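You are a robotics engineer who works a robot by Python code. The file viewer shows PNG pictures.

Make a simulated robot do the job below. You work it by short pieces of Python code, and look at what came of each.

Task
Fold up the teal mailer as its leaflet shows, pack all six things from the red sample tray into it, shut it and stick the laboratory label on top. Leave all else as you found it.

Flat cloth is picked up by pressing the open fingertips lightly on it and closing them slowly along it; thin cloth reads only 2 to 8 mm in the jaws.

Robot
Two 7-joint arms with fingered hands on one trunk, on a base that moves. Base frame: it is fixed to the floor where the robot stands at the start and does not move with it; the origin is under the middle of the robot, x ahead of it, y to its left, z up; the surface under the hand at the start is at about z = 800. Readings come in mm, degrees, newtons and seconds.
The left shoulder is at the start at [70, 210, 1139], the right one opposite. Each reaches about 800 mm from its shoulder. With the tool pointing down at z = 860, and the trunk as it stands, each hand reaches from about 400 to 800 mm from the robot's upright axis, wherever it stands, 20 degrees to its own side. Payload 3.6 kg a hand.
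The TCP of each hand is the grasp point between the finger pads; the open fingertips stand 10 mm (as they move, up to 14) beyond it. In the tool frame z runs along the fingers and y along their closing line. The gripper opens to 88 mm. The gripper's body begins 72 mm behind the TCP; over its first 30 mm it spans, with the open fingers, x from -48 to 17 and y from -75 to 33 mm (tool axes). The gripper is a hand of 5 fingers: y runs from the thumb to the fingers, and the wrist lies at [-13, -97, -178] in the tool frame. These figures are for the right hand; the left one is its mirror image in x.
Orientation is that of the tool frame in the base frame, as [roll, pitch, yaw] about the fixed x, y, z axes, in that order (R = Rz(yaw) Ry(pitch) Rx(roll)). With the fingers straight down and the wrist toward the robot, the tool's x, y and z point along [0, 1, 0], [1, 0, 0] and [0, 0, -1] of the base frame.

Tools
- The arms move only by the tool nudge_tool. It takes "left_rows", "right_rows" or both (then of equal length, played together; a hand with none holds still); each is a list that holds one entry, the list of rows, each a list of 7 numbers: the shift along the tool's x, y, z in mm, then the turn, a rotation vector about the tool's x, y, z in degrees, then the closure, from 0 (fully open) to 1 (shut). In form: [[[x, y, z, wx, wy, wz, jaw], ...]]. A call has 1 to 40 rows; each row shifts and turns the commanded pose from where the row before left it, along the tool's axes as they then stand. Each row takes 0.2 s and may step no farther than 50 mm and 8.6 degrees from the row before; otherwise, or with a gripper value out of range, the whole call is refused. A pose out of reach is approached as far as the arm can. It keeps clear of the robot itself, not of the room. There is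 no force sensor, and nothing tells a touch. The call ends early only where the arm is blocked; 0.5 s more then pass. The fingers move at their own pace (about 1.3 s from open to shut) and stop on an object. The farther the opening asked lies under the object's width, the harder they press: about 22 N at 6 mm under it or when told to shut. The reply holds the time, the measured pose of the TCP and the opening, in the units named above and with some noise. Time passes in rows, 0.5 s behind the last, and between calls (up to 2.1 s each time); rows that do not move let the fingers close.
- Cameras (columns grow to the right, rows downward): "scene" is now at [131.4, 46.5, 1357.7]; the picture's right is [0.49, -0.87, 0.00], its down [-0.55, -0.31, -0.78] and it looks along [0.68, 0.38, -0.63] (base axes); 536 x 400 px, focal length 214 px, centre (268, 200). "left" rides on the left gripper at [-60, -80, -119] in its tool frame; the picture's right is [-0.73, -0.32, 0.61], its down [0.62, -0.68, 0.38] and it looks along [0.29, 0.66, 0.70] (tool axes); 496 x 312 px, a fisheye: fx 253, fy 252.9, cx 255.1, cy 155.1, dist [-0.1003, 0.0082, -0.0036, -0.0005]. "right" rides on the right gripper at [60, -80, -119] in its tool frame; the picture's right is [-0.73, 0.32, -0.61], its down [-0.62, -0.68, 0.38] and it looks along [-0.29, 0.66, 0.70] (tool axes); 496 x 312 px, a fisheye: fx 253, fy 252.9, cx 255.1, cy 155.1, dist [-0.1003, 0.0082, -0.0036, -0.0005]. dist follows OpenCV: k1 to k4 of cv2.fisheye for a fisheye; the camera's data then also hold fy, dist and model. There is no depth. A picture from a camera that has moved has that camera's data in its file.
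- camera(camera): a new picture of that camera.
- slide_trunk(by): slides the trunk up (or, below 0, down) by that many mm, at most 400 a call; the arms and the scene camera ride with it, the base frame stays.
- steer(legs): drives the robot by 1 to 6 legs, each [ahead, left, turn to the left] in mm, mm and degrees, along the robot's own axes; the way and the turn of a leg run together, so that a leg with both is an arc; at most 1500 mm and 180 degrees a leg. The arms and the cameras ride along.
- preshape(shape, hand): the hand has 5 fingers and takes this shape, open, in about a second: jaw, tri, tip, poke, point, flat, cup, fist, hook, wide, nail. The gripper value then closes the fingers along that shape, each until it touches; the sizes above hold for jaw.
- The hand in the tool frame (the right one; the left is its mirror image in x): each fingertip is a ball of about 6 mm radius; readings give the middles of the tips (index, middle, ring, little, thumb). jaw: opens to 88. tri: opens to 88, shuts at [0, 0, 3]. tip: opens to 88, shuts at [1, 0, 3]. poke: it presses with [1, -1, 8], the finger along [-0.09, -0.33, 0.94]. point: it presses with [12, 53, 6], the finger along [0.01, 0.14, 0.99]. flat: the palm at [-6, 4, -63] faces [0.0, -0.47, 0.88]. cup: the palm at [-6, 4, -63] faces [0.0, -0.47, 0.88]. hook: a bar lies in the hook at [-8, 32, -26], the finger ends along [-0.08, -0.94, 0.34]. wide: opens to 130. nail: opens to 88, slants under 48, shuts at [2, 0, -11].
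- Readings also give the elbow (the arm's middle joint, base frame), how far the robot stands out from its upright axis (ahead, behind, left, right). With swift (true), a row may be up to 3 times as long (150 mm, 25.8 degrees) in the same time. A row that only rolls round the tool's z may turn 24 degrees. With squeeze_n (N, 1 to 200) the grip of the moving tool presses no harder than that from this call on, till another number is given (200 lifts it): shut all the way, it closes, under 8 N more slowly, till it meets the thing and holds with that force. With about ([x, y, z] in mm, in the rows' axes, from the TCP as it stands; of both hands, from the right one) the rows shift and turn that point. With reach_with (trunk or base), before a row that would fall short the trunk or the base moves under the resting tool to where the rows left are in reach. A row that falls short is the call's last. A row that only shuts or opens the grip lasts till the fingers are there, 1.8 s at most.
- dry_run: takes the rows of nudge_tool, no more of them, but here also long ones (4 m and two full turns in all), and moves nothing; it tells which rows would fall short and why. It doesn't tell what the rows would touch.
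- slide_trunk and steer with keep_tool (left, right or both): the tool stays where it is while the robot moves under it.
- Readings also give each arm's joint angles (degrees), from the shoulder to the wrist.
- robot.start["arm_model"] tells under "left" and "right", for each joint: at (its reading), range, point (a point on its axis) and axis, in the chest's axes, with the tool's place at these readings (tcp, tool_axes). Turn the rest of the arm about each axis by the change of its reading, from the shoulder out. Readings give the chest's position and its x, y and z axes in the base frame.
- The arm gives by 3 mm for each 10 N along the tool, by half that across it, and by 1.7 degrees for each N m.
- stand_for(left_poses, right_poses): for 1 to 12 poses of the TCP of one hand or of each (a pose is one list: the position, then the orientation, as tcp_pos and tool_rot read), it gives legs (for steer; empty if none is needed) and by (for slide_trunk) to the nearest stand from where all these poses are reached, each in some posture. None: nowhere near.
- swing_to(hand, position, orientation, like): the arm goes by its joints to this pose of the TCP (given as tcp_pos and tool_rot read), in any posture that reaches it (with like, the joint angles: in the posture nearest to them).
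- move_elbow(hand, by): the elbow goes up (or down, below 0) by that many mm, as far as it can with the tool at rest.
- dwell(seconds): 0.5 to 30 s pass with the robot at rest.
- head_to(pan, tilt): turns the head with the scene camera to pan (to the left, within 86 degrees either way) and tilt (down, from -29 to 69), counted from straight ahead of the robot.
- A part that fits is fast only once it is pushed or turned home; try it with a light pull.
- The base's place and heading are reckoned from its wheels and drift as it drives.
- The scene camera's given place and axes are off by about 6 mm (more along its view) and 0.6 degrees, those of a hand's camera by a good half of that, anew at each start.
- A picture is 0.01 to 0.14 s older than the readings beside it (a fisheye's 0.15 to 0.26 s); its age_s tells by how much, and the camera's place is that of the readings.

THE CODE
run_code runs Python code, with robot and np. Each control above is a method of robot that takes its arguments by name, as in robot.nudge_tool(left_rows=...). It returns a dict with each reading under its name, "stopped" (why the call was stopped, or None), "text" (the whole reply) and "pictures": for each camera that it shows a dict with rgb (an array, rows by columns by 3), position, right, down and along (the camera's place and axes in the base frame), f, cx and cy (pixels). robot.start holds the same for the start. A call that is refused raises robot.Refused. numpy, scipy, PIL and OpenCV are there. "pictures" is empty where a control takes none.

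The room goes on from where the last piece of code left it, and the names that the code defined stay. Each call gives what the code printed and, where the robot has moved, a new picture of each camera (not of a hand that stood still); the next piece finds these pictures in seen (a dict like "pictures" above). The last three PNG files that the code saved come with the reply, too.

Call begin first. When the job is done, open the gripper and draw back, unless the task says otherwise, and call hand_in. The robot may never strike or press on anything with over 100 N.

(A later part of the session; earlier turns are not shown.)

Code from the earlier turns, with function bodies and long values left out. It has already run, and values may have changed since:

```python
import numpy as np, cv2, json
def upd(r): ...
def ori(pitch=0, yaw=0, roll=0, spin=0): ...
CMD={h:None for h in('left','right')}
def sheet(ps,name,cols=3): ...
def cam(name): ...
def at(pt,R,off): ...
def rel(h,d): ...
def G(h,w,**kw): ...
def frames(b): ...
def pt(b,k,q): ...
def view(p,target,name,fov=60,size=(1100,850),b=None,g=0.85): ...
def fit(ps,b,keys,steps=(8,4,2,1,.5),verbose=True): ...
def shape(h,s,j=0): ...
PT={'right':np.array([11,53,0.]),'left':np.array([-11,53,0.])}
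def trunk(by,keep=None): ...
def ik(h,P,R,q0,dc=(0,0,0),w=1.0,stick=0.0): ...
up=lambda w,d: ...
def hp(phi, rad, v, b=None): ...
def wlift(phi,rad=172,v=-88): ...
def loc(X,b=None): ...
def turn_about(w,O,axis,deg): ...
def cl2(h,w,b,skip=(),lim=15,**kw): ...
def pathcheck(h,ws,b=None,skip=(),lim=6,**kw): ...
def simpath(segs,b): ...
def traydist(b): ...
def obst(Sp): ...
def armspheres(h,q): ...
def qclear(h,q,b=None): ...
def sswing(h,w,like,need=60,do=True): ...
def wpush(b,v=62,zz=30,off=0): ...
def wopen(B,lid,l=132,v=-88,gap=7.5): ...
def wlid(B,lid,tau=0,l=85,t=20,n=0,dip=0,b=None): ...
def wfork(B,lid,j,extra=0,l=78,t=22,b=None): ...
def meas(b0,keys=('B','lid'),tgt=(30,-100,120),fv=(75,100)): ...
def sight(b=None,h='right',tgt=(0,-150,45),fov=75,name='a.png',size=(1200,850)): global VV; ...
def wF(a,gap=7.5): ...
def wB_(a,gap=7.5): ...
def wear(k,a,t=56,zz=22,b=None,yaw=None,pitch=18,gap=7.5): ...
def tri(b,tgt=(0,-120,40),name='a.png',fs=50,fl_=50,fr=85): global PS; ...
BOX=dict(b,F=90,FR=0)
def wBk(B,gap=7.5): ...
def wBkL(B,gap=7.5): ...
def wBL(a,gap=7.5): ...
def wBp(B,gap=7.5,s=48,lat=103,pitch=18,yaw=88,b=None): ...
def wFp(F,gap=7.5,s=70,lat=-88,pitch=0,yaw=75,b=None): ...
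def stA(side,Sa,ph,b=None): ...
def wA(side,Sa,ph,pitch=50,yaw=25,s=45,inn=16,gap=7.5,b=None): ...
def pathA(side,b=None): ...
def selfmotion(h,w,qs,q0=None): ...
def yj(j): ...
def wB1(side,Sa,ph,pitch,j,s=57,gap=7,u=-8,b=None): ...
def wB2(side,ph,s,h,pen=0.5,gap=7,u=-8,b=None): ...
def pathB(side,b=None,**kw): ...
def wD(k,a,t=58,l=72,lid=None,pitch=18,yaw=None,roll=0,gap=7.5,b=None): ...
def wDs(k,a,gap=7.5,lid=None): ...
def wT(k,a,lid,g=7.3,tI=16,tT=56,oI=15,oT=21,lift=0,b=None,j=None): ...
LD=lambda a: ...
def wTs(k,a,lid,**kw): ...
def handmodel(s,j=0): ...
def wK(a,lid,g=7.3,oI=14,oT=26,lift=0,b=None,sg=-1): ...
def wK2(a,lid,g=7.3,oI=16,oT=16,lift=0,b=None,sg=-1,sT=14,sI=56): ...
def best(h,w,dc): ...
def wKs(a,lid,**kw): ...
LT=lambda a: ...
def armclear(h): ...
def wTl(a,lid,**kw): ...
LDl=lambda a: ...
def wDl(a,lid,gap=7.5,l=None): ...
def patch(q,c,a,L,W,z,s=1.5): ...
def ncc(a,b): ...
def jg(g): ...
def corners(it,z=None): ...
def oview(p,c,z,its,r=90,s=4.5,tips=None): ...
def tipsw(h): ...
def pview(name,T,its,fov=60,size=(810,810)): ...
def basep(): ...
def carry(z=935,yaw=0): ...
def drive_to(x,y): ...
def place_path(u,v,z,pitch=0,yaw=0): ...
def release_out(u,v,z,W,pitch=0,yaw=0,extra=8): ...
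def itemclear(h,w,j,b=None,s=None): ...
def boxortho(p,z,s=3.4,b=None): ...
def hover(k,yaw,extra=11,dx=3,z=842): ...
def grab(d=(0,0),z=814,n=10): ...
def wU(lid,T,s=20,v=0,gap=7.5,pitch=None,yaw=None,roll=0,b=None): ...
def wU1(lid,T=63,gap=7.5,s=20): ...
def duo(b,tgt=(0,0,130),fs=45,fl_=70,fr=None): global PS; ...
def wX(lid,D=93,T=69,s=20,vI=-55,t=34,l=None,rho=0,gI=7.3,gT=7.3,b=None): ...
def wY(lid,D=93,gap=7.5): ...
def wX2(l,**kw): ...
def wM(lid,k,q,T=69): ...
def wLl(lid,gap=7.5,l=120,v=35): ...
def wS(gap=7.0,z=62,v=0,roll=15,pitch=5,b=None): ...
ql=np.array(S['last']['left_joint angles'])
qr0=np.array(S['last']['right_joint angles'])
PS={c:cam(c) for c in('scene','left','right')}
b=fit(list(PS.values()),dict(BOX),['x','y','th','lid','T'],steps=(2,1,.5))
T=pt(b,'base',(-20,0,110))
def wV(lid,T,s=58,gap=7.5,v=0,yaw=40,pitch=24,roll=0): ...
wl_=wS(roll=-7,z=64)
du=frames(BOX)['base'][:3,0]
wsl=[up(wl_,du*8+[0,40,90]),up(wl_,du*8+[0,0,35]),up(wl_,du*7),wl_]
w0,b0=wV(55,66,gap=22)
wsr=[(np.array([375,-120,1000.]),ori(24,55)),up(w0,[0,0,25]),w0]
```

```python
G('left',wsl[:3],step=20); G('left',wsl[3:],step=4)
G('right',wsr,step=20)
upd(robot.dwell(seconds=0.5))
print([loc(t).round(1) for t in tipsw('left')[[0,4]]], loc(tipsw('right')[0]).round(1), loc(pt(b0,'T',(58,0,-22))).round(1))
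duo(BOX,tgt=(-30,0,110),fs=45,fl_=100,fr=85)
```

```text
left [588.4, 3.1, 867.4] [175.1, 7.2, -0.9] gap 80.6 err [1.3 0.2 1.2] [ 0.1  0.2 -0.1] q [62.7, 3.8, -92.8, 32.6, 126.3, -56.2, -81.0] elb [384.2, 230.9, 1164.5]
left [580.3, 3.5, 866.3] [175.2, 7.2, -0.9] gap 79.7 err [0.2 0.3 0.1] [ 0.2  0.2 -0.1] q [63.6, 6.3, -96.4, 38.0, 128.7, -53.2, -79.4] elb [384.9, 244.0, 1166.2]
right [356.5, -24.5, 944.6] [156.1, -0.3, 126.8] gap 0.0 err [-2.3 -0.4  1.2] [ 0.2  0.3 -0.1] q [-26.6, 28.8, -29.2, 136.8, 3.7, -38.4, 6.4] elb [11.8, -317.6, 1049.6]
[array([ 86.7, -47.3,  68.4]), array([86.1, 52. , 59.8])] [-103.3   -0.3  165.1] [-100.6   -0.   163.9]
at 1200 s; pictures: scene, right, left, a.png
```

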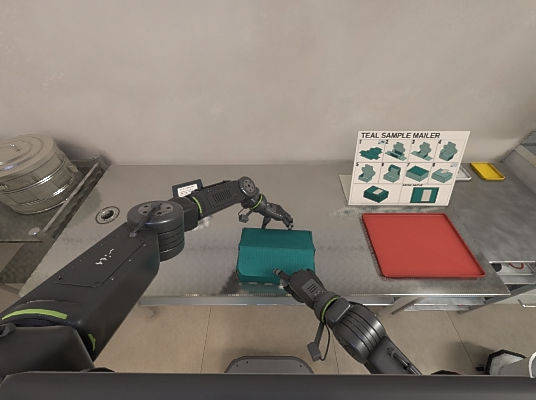

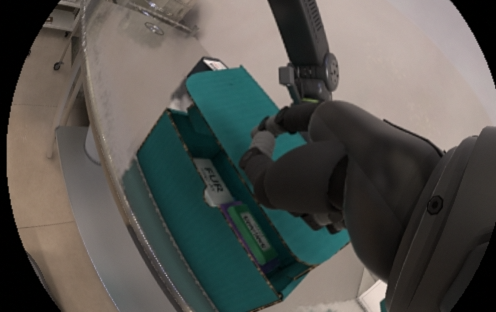

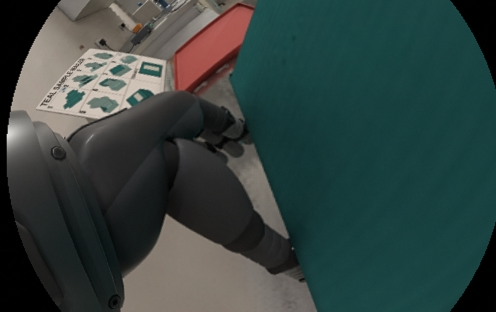

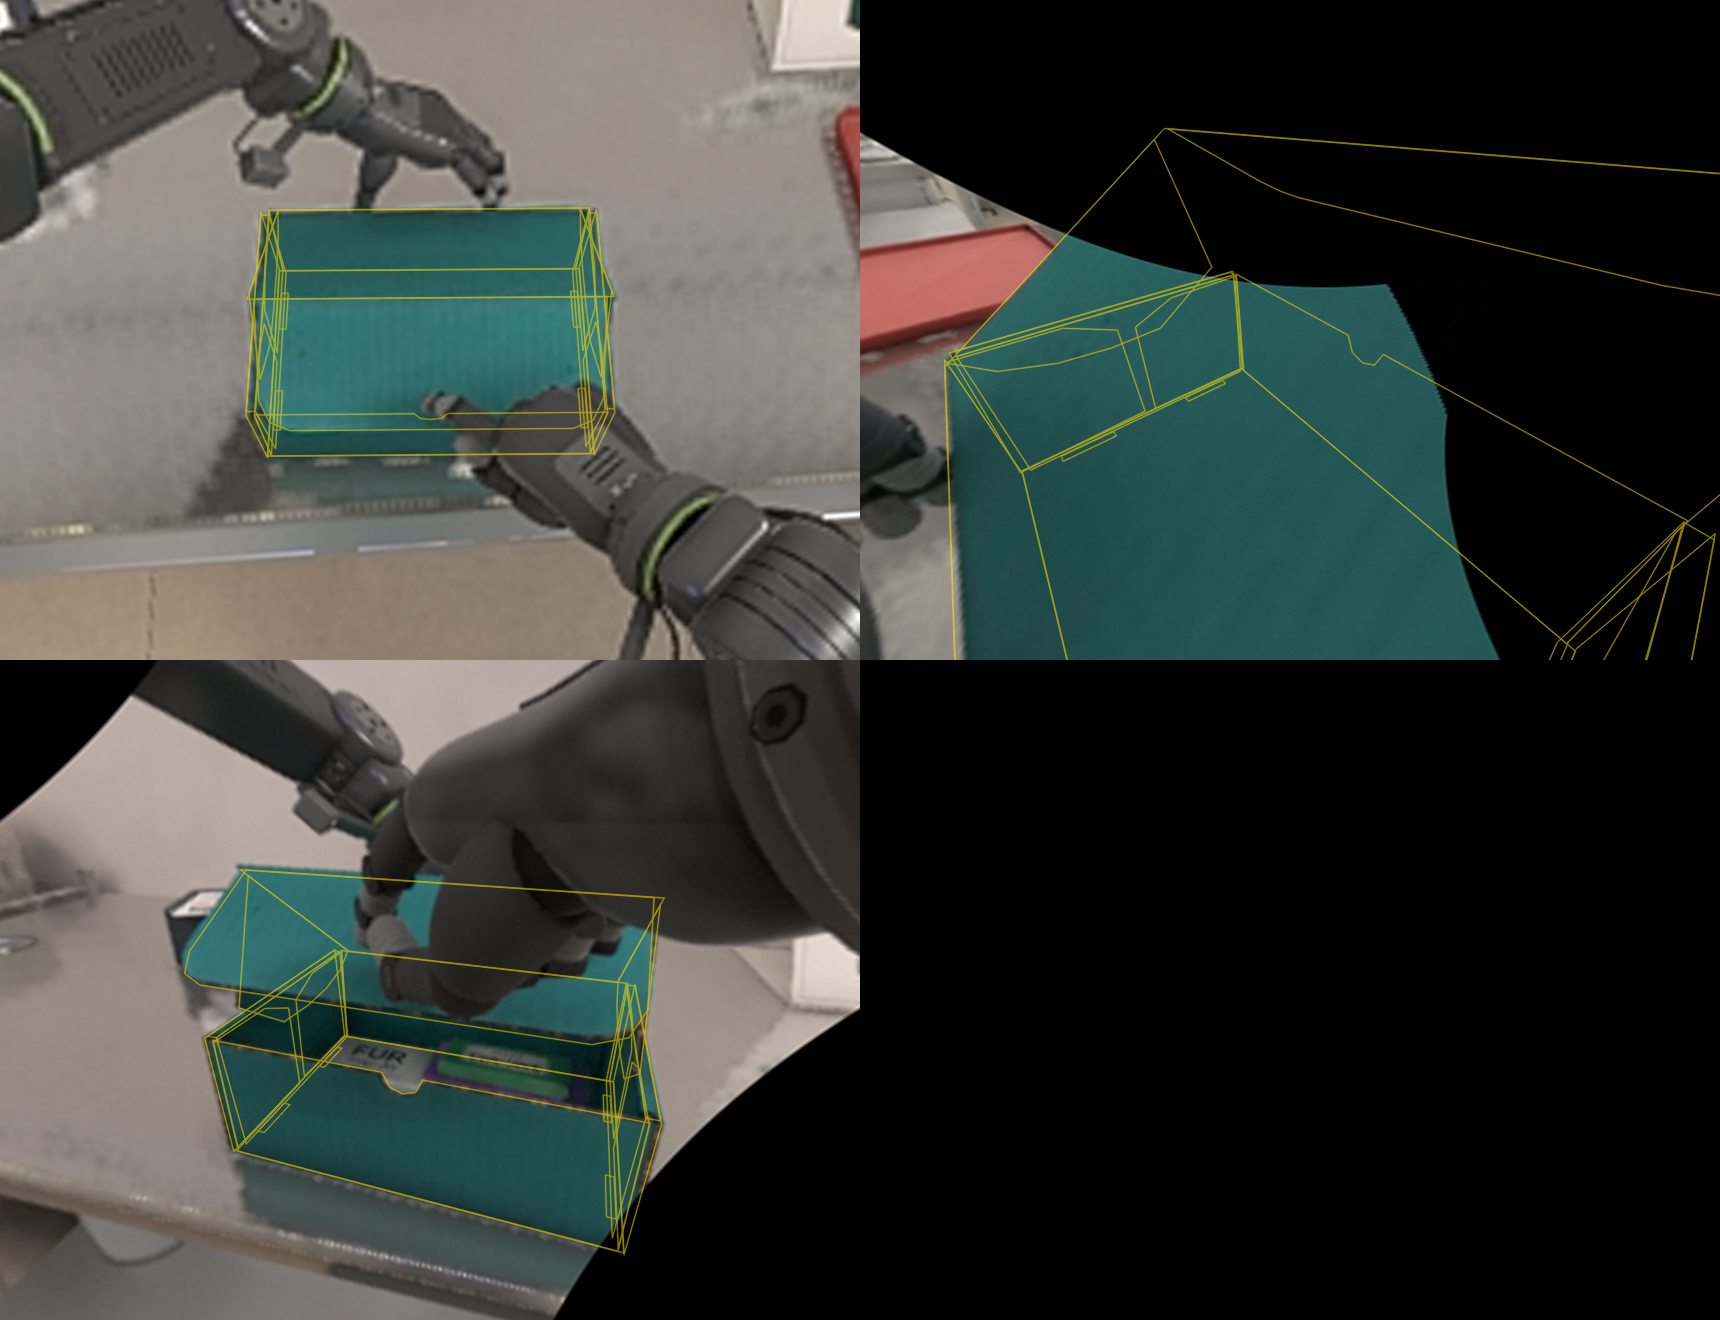

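```python
off=np.array([2,0,-0.5])
G('right',[up(wV(l,T)[0],off) for l,T in[(55,66),(55,73),(55,80),(55,88)]],step=5)
def rv(b0,fitk=('lid','T'),tgt=(-50,0,105)):
    global PS; PS={c:cam(c) for c in('scene','right')}
    b=fit(list(PS.values()),b0,list(fitk),steps=(2,1,.5)) if fitk else b0
    T=pt(b,'base',tgt); F=frames(b); t=tipsw('right')[0]
    print('finger on T',((t-F['T'][:3,3])@F['T'][:3,:3]).round(1),'tuck tip',loc(pt(b,'T',(78,0,0))).round(1))
    sheet([view(PS['scene'],T,None,fov=36,size=(900,680),b=b),view(PS['right'],T,None,fov=75,size=(900,680),b=b),view(PS['scene'],T,None,fov=36,size=(900,680)),view(PS['right'],T,None,fov=75,size=(900,680))],'a.png',2)
    return b
b=rv(dict(BOX,lid=55,T=88),fitk=None)
```

```text
right [376.3, -23.3, 913.0] [155.9, -0.4, 127.1] gap 0.0 err [-3.5  1.9  1.6] [0.4 0.2 0.2] q [-22.6, 28.5, -30.1, 128.9, 5.9, -33.5, 6.0] elb [27.8, -316.5, 1043.2]
finger on T [58.6  2.2 -9.9] tuck tip [-88.3  -0.  112.2]
at 1203 s; pictures: scene, right, a.png
```

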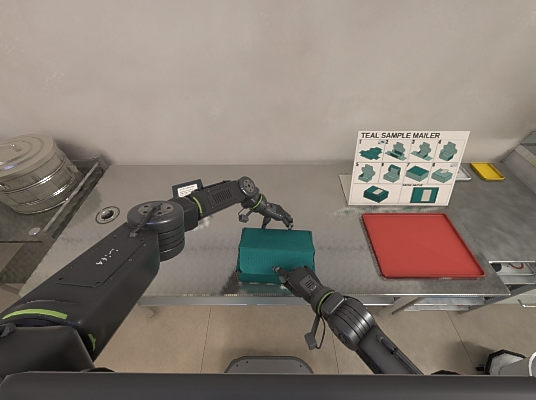

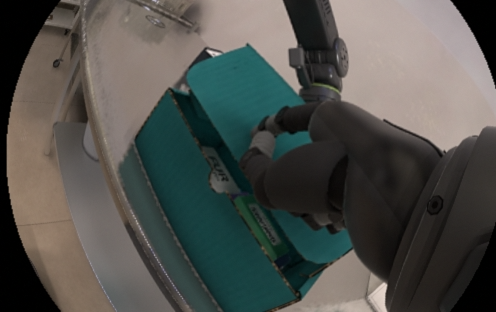

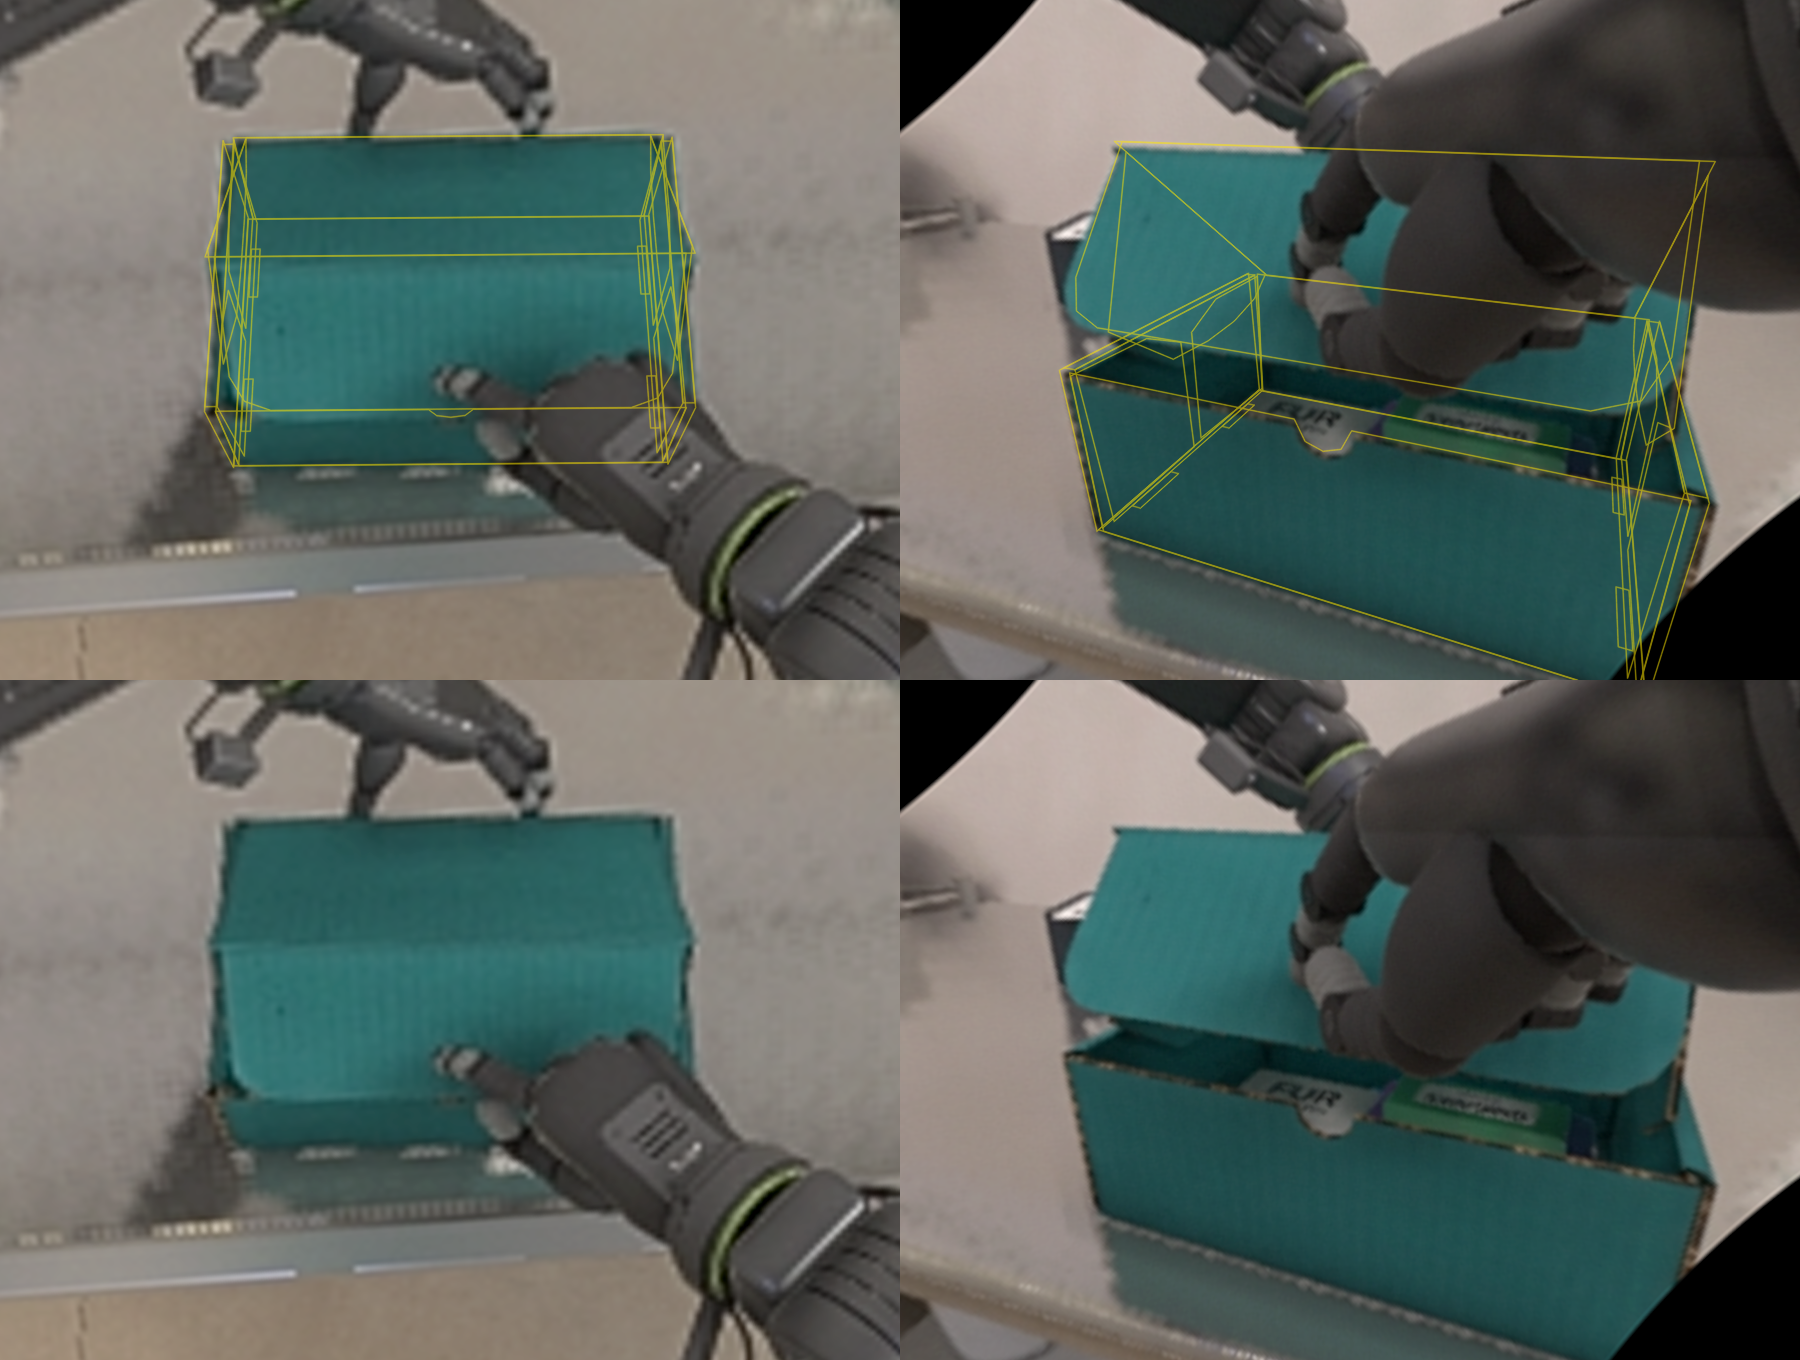

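```python
off=np.array([4.5,-1,-0.5])
G('right',[up(wV(l,T)[0],off) for l,T in[(55,95),(55.5,101),(56,107)]],step=5)
b=rv(dict(BOX,lid=57,T=104),fitk=None)
```

```text
right [395.8, -26.6, 898.1] [155.9, -0.2, 127.0] gap 0.0 err [-1.3  0.4  0.8] [0.2 0.  0.1] q [-19.0, 28.7, -30.8, 124.3, 8.1, -31.5, 5.7] elb [44.7, -318.2, 1038.7]
finger on T [55.4 -1.3 -2. ] tuck tip [-70.2  -0.   95.8]
at 1205 s; pictures: scene, right, left, a.png
```

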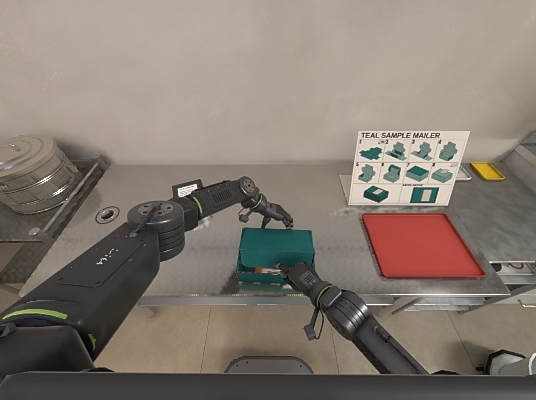

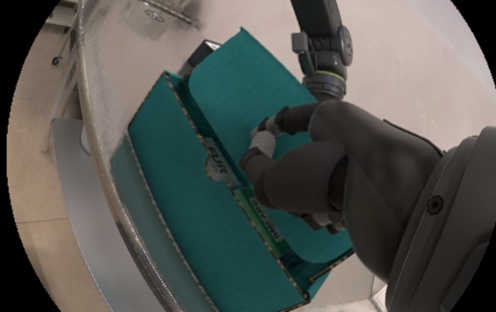

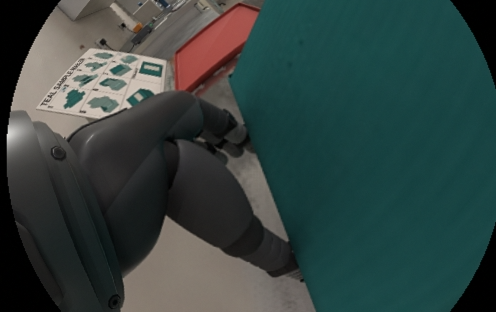

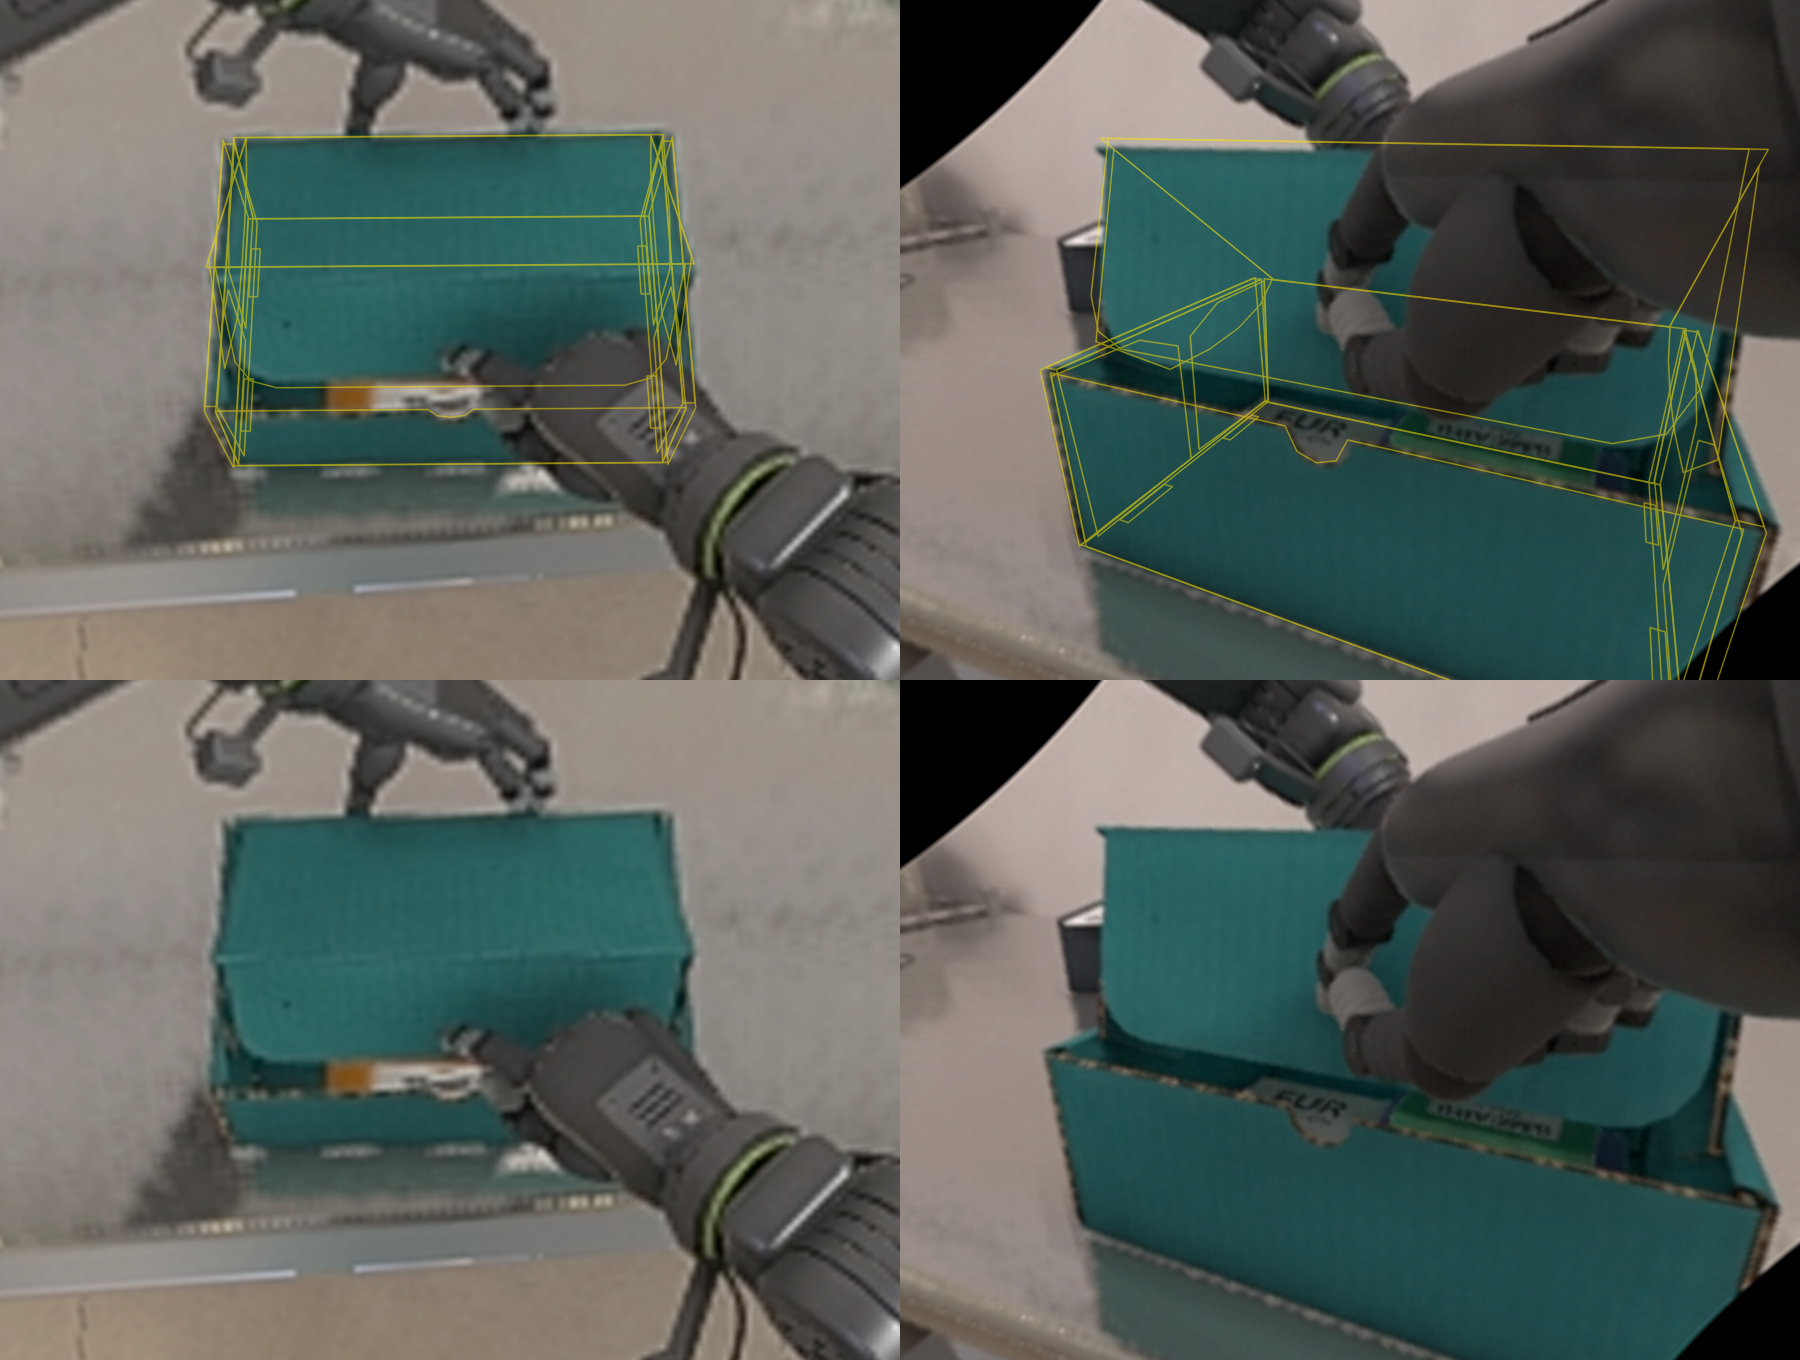

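```python
P0=CMD['right'][0].copy(); R=CMD['right'][1]; r0=wV(57,107)[0][0]
ws=[(P0+wV(l,T)[0][0]-r0,R) for l,T in[(61,105.5),(64.5,104),(68,102)]]
print([loc(w[0]+R@PT['right']).round(1) for w in ws])
G('right',ws,step=6)
b=rv(dict(BOX,lid=69,T=103),fitk=None)
```

```text
[array([-65.5,  -0.8, 108.1]), array([-68. ,  -0.8,  99.4]), array([-70.5,  -0.8,  90.7])]
right [386.4, -26.7, 872.5] [156.0, -0.3, 126.9] gap 80.4 err [-2.3 -0.2  2.3] [0.2 0.2 0. ] q [-20.6, 27.7, -31.4, 119.7, 6.6, -26.3, 5.1] elb [36.8, -311.7, 1038.8]
finger on T [51.4 -1.8 -7.3] tuck tip [-70.8  -0.   64.7]
at 1210 s; pictures: scene, right, left, a.png
```

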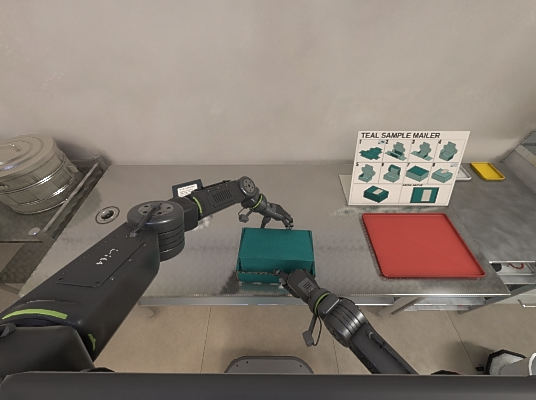

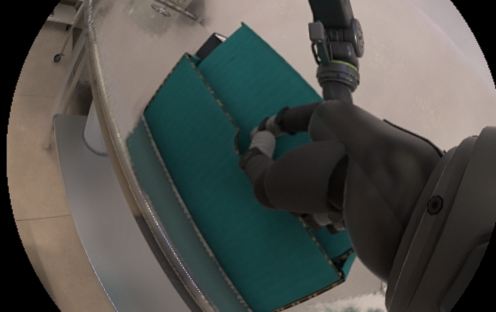

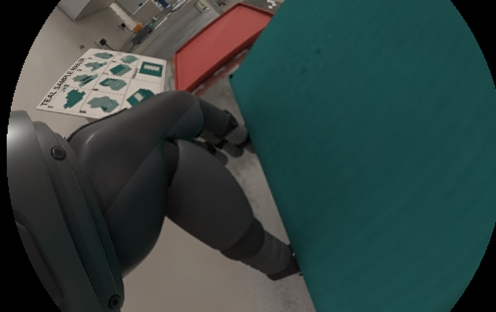

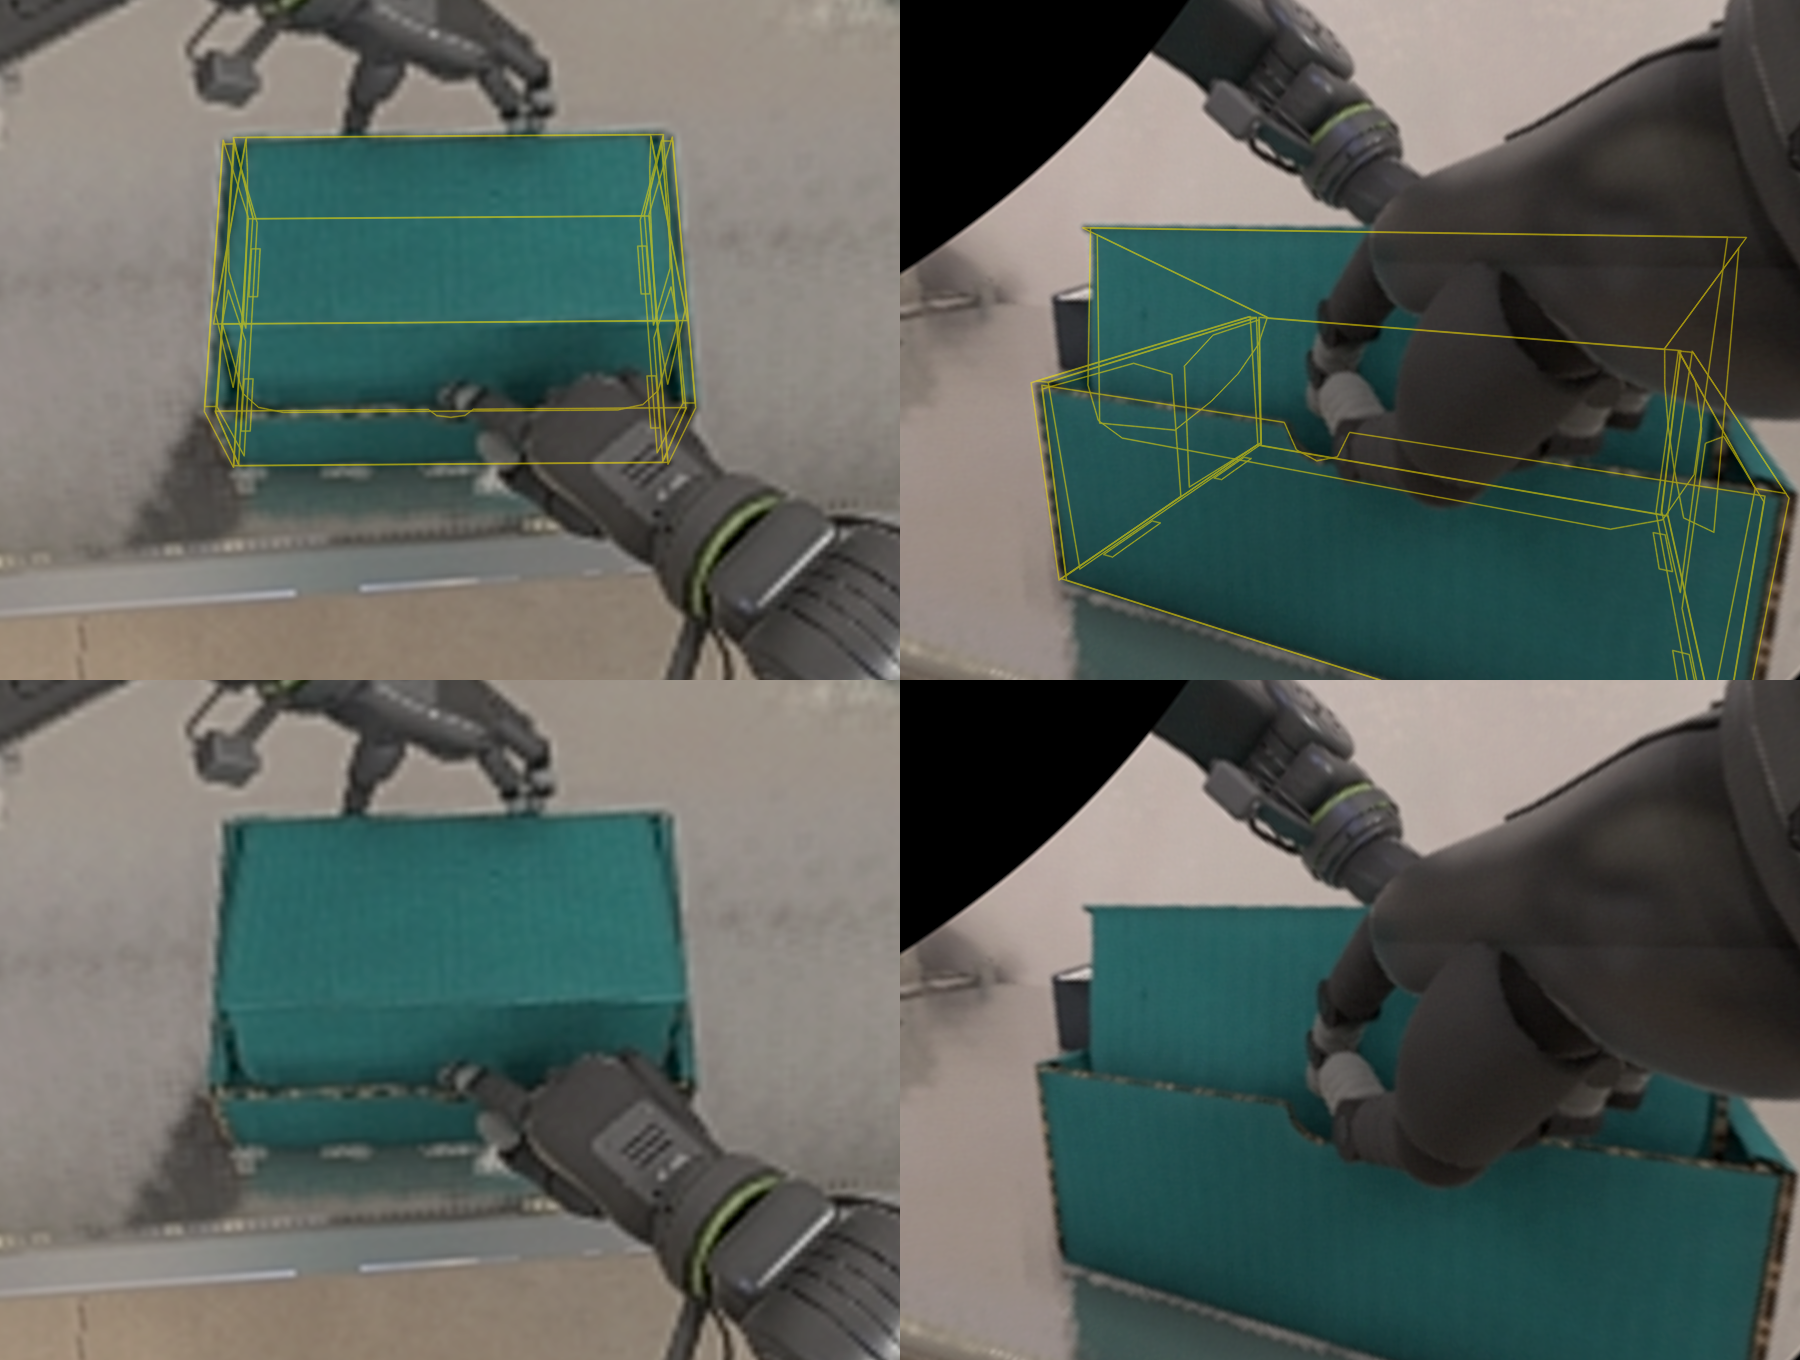

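```python
G('right',[rel('right',-du*5+[0,0,-2]),rel('right',-du*16+[0,0,0])],step=4)
b=rv(dict(BOX,lid=69,T=99),fitk=None)
```

```text
right [371.2, -26.5, 870.9] [156.1, -0.2, 126.7] gap 80.4 err [-1.6 -0.9  0.7] [ 0.1  0.2 -0.2] q [-23.7, 27.3, -30.8, 121.0, 4.8, -25.6, 5.0] elb [22.8, -310.9, 1043.0]
finger on T [ 55.4  -2.7 -17.7] tuck tip [-76.2  -0.   65.8]
at 1214 s; pictures: scene, right, a.png
```

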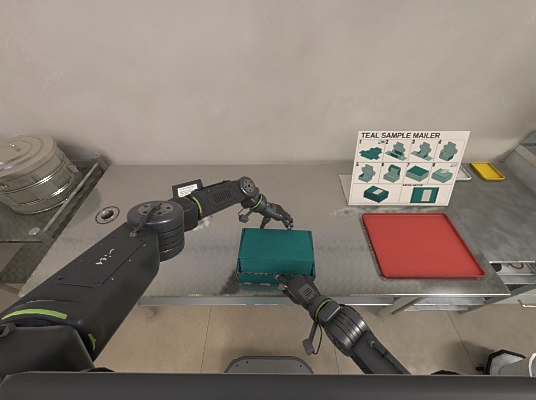

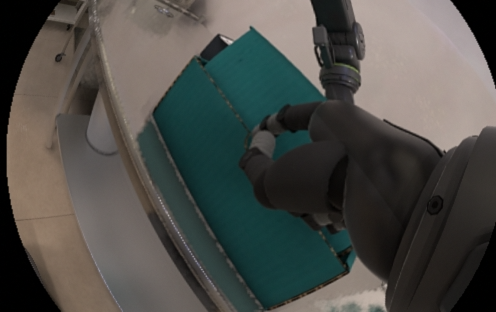

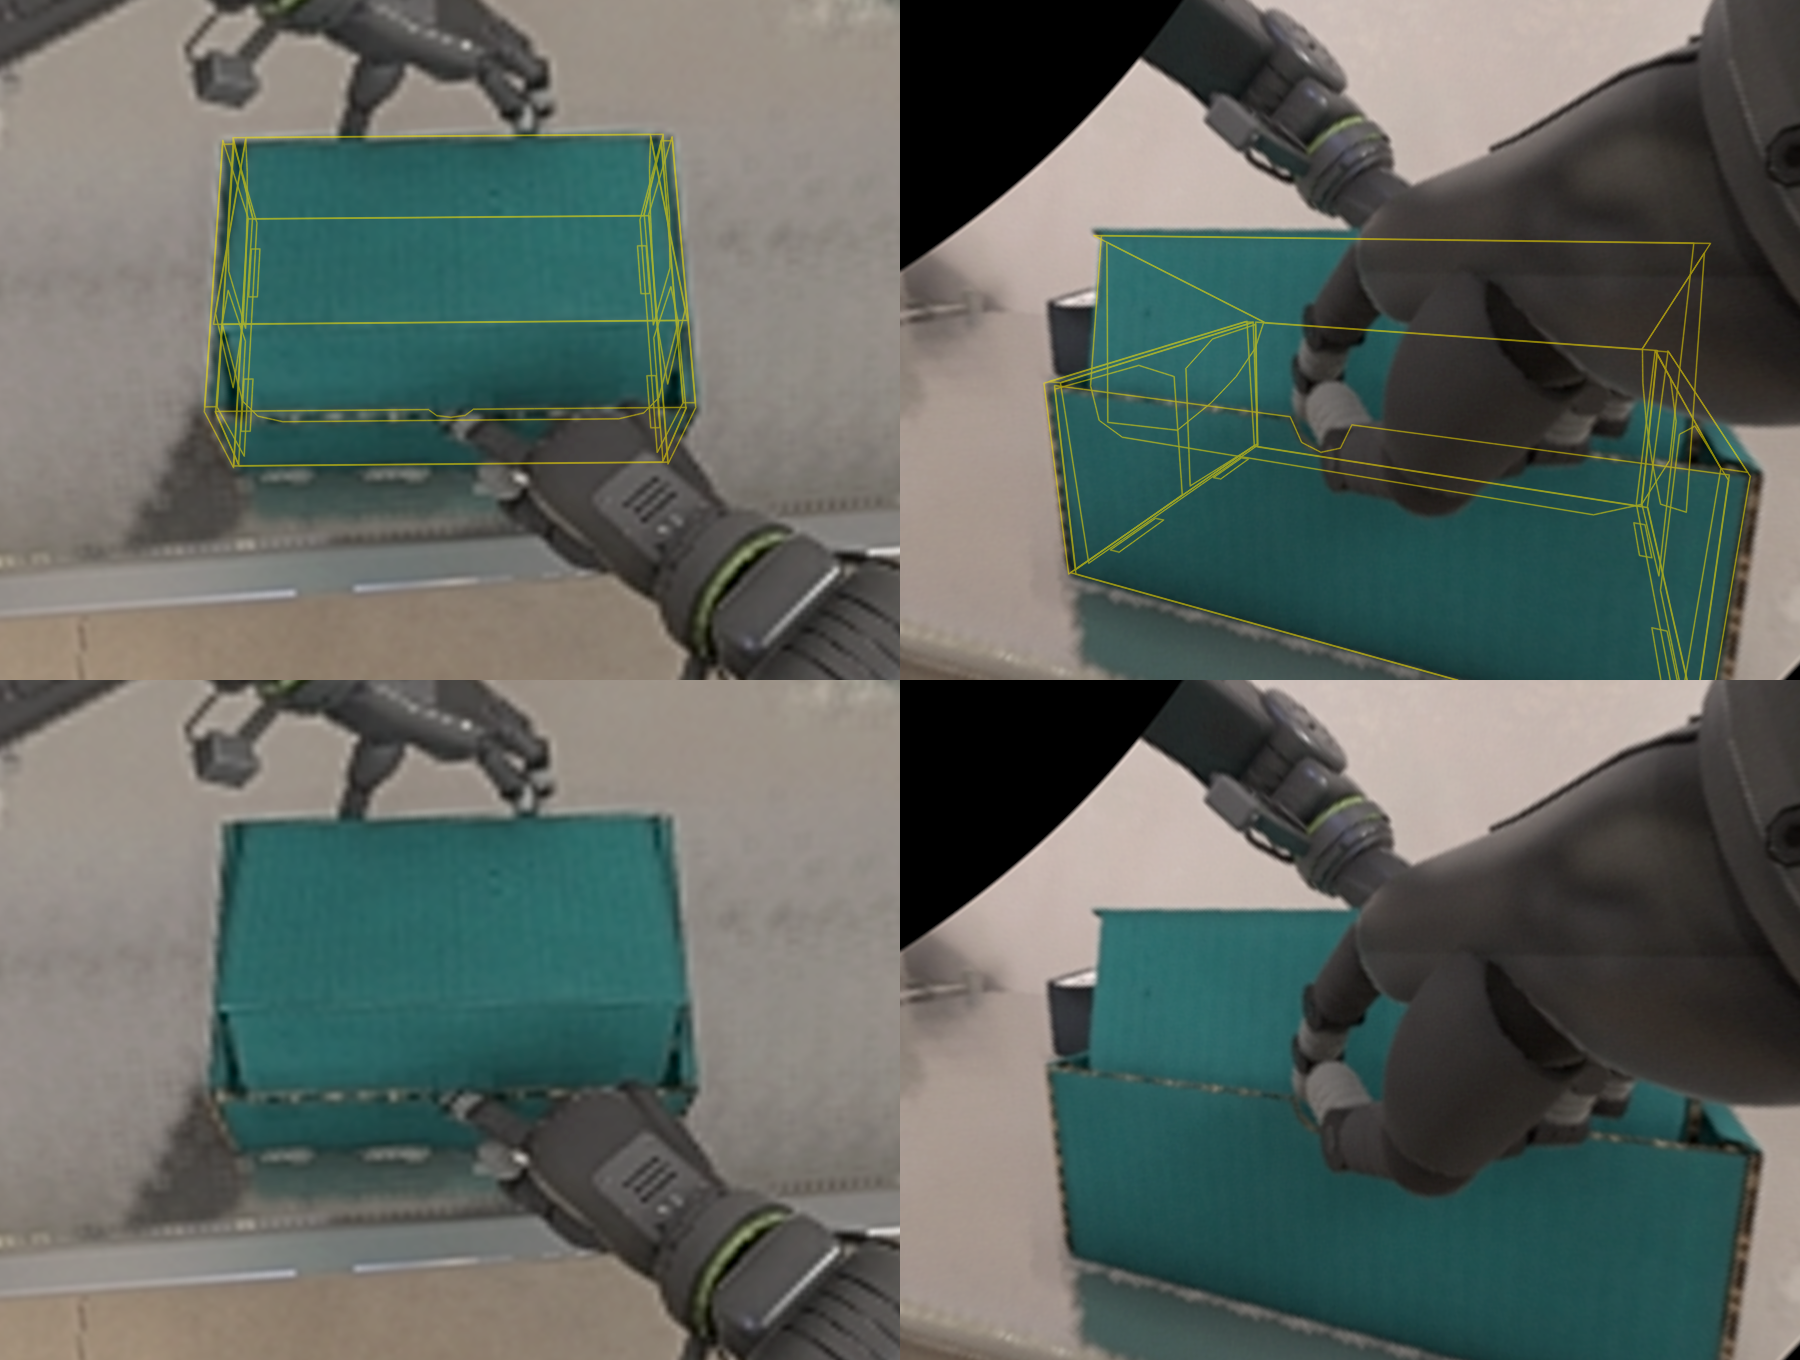

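```python
BOX.update(lid=68.5,T=98.5,x=491)
def wP(lid,gap=7.5,l=130,v=0): 
    b=dict(BOX,lid=lid,T=float(np.interp(lid,[68,92],[98.5,86]))); return at(pt(b,'lid',(l,v,-gap)),ori(10,48),PT['right']),b
w0,b0=wP(68.5,gap=18)
wsr=[rel('right',-du*8+[0,0,45]),up(w0,-du*35+[0,0,14]),w0]
pathcheck('right',wsr,BOX,lim=10)
for l in(68.5,80,92): print(cl2('right',*wP(l),lim=14))
wsl=[rel('left',du*12),rel('left',du*14+[0,40,80]),(np.array([570,200,960.]),ori(14,-90)),(np.array([545,290,925.]),ori(22,-90))]
pathcheck('left',wsl[1:],BOX,lim=6)
G('left',wsl,step=25)
G('right',wsr,step=20)
G('right',[up(wP(l)[0],[2,0,-1]) for l in(68.5,76,84)],step=6)
b=wP(84)[1]
duo(b,tgt=(-20,0,80),fs=38,fl_=50,fr=85)
```

```text
right path 11 steps; worst []
[(0.2, 'lid', 'f0'), (8.1, 'T', 'th'), (8.1, 'lid', 'th'), (10.1, 'T', 'curl1'), (10.1, 'lid', 'curl1')]
[(0.2, 'lid', 'f0'), (11.6, 'T', 'th'), (11.6, 'lid', 'th'), (12.7, 'T', 'f0')]
[(0.2, 'lid', 'f0'), (12.4, 'F', 'th'), (12.7, 'T', 'f0')]
left path 25 steps; worst [((1.4, 'B', 'th'), 0), ((2.7, 'B', 'th'), 1)]
left [545.8, 291.2, 927.3] [158.1, -0.2, 0.0] gap 83.4 err [0.8 1.2 2.3] [ 0.1 -0.2  0. ] q [56.5, 49.9, -81.8, 57.5, 145.2, -70.1, -109.8] elb [295.0, 455.8, 1188.0]
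right [430.3, -36.4, 944.3] [170.0, -0.1, 137.7] gap 80.4 err [-1.4 -0.3  0.7] [ 0.1  0.1 -0.3] q [3.2, 34.1, -34.4, 126.8, 30.9, -59.2, 0.1] elb [147.5, -341.3, 1045.7]
right [416.5, -35.4, 902.3] [169.9, -0.1, 137.8] gap 0.1 err [-1.5 -0.2  2.5] [ 0.1  0.  -0.2] q [-1.5, 33.9, -36.2, 122.3, 27.6, -51.3, -2.0] elb [127.0, -339.0, 1043.1]
at 1223 s; pictures: scene, right, left, a.png
```

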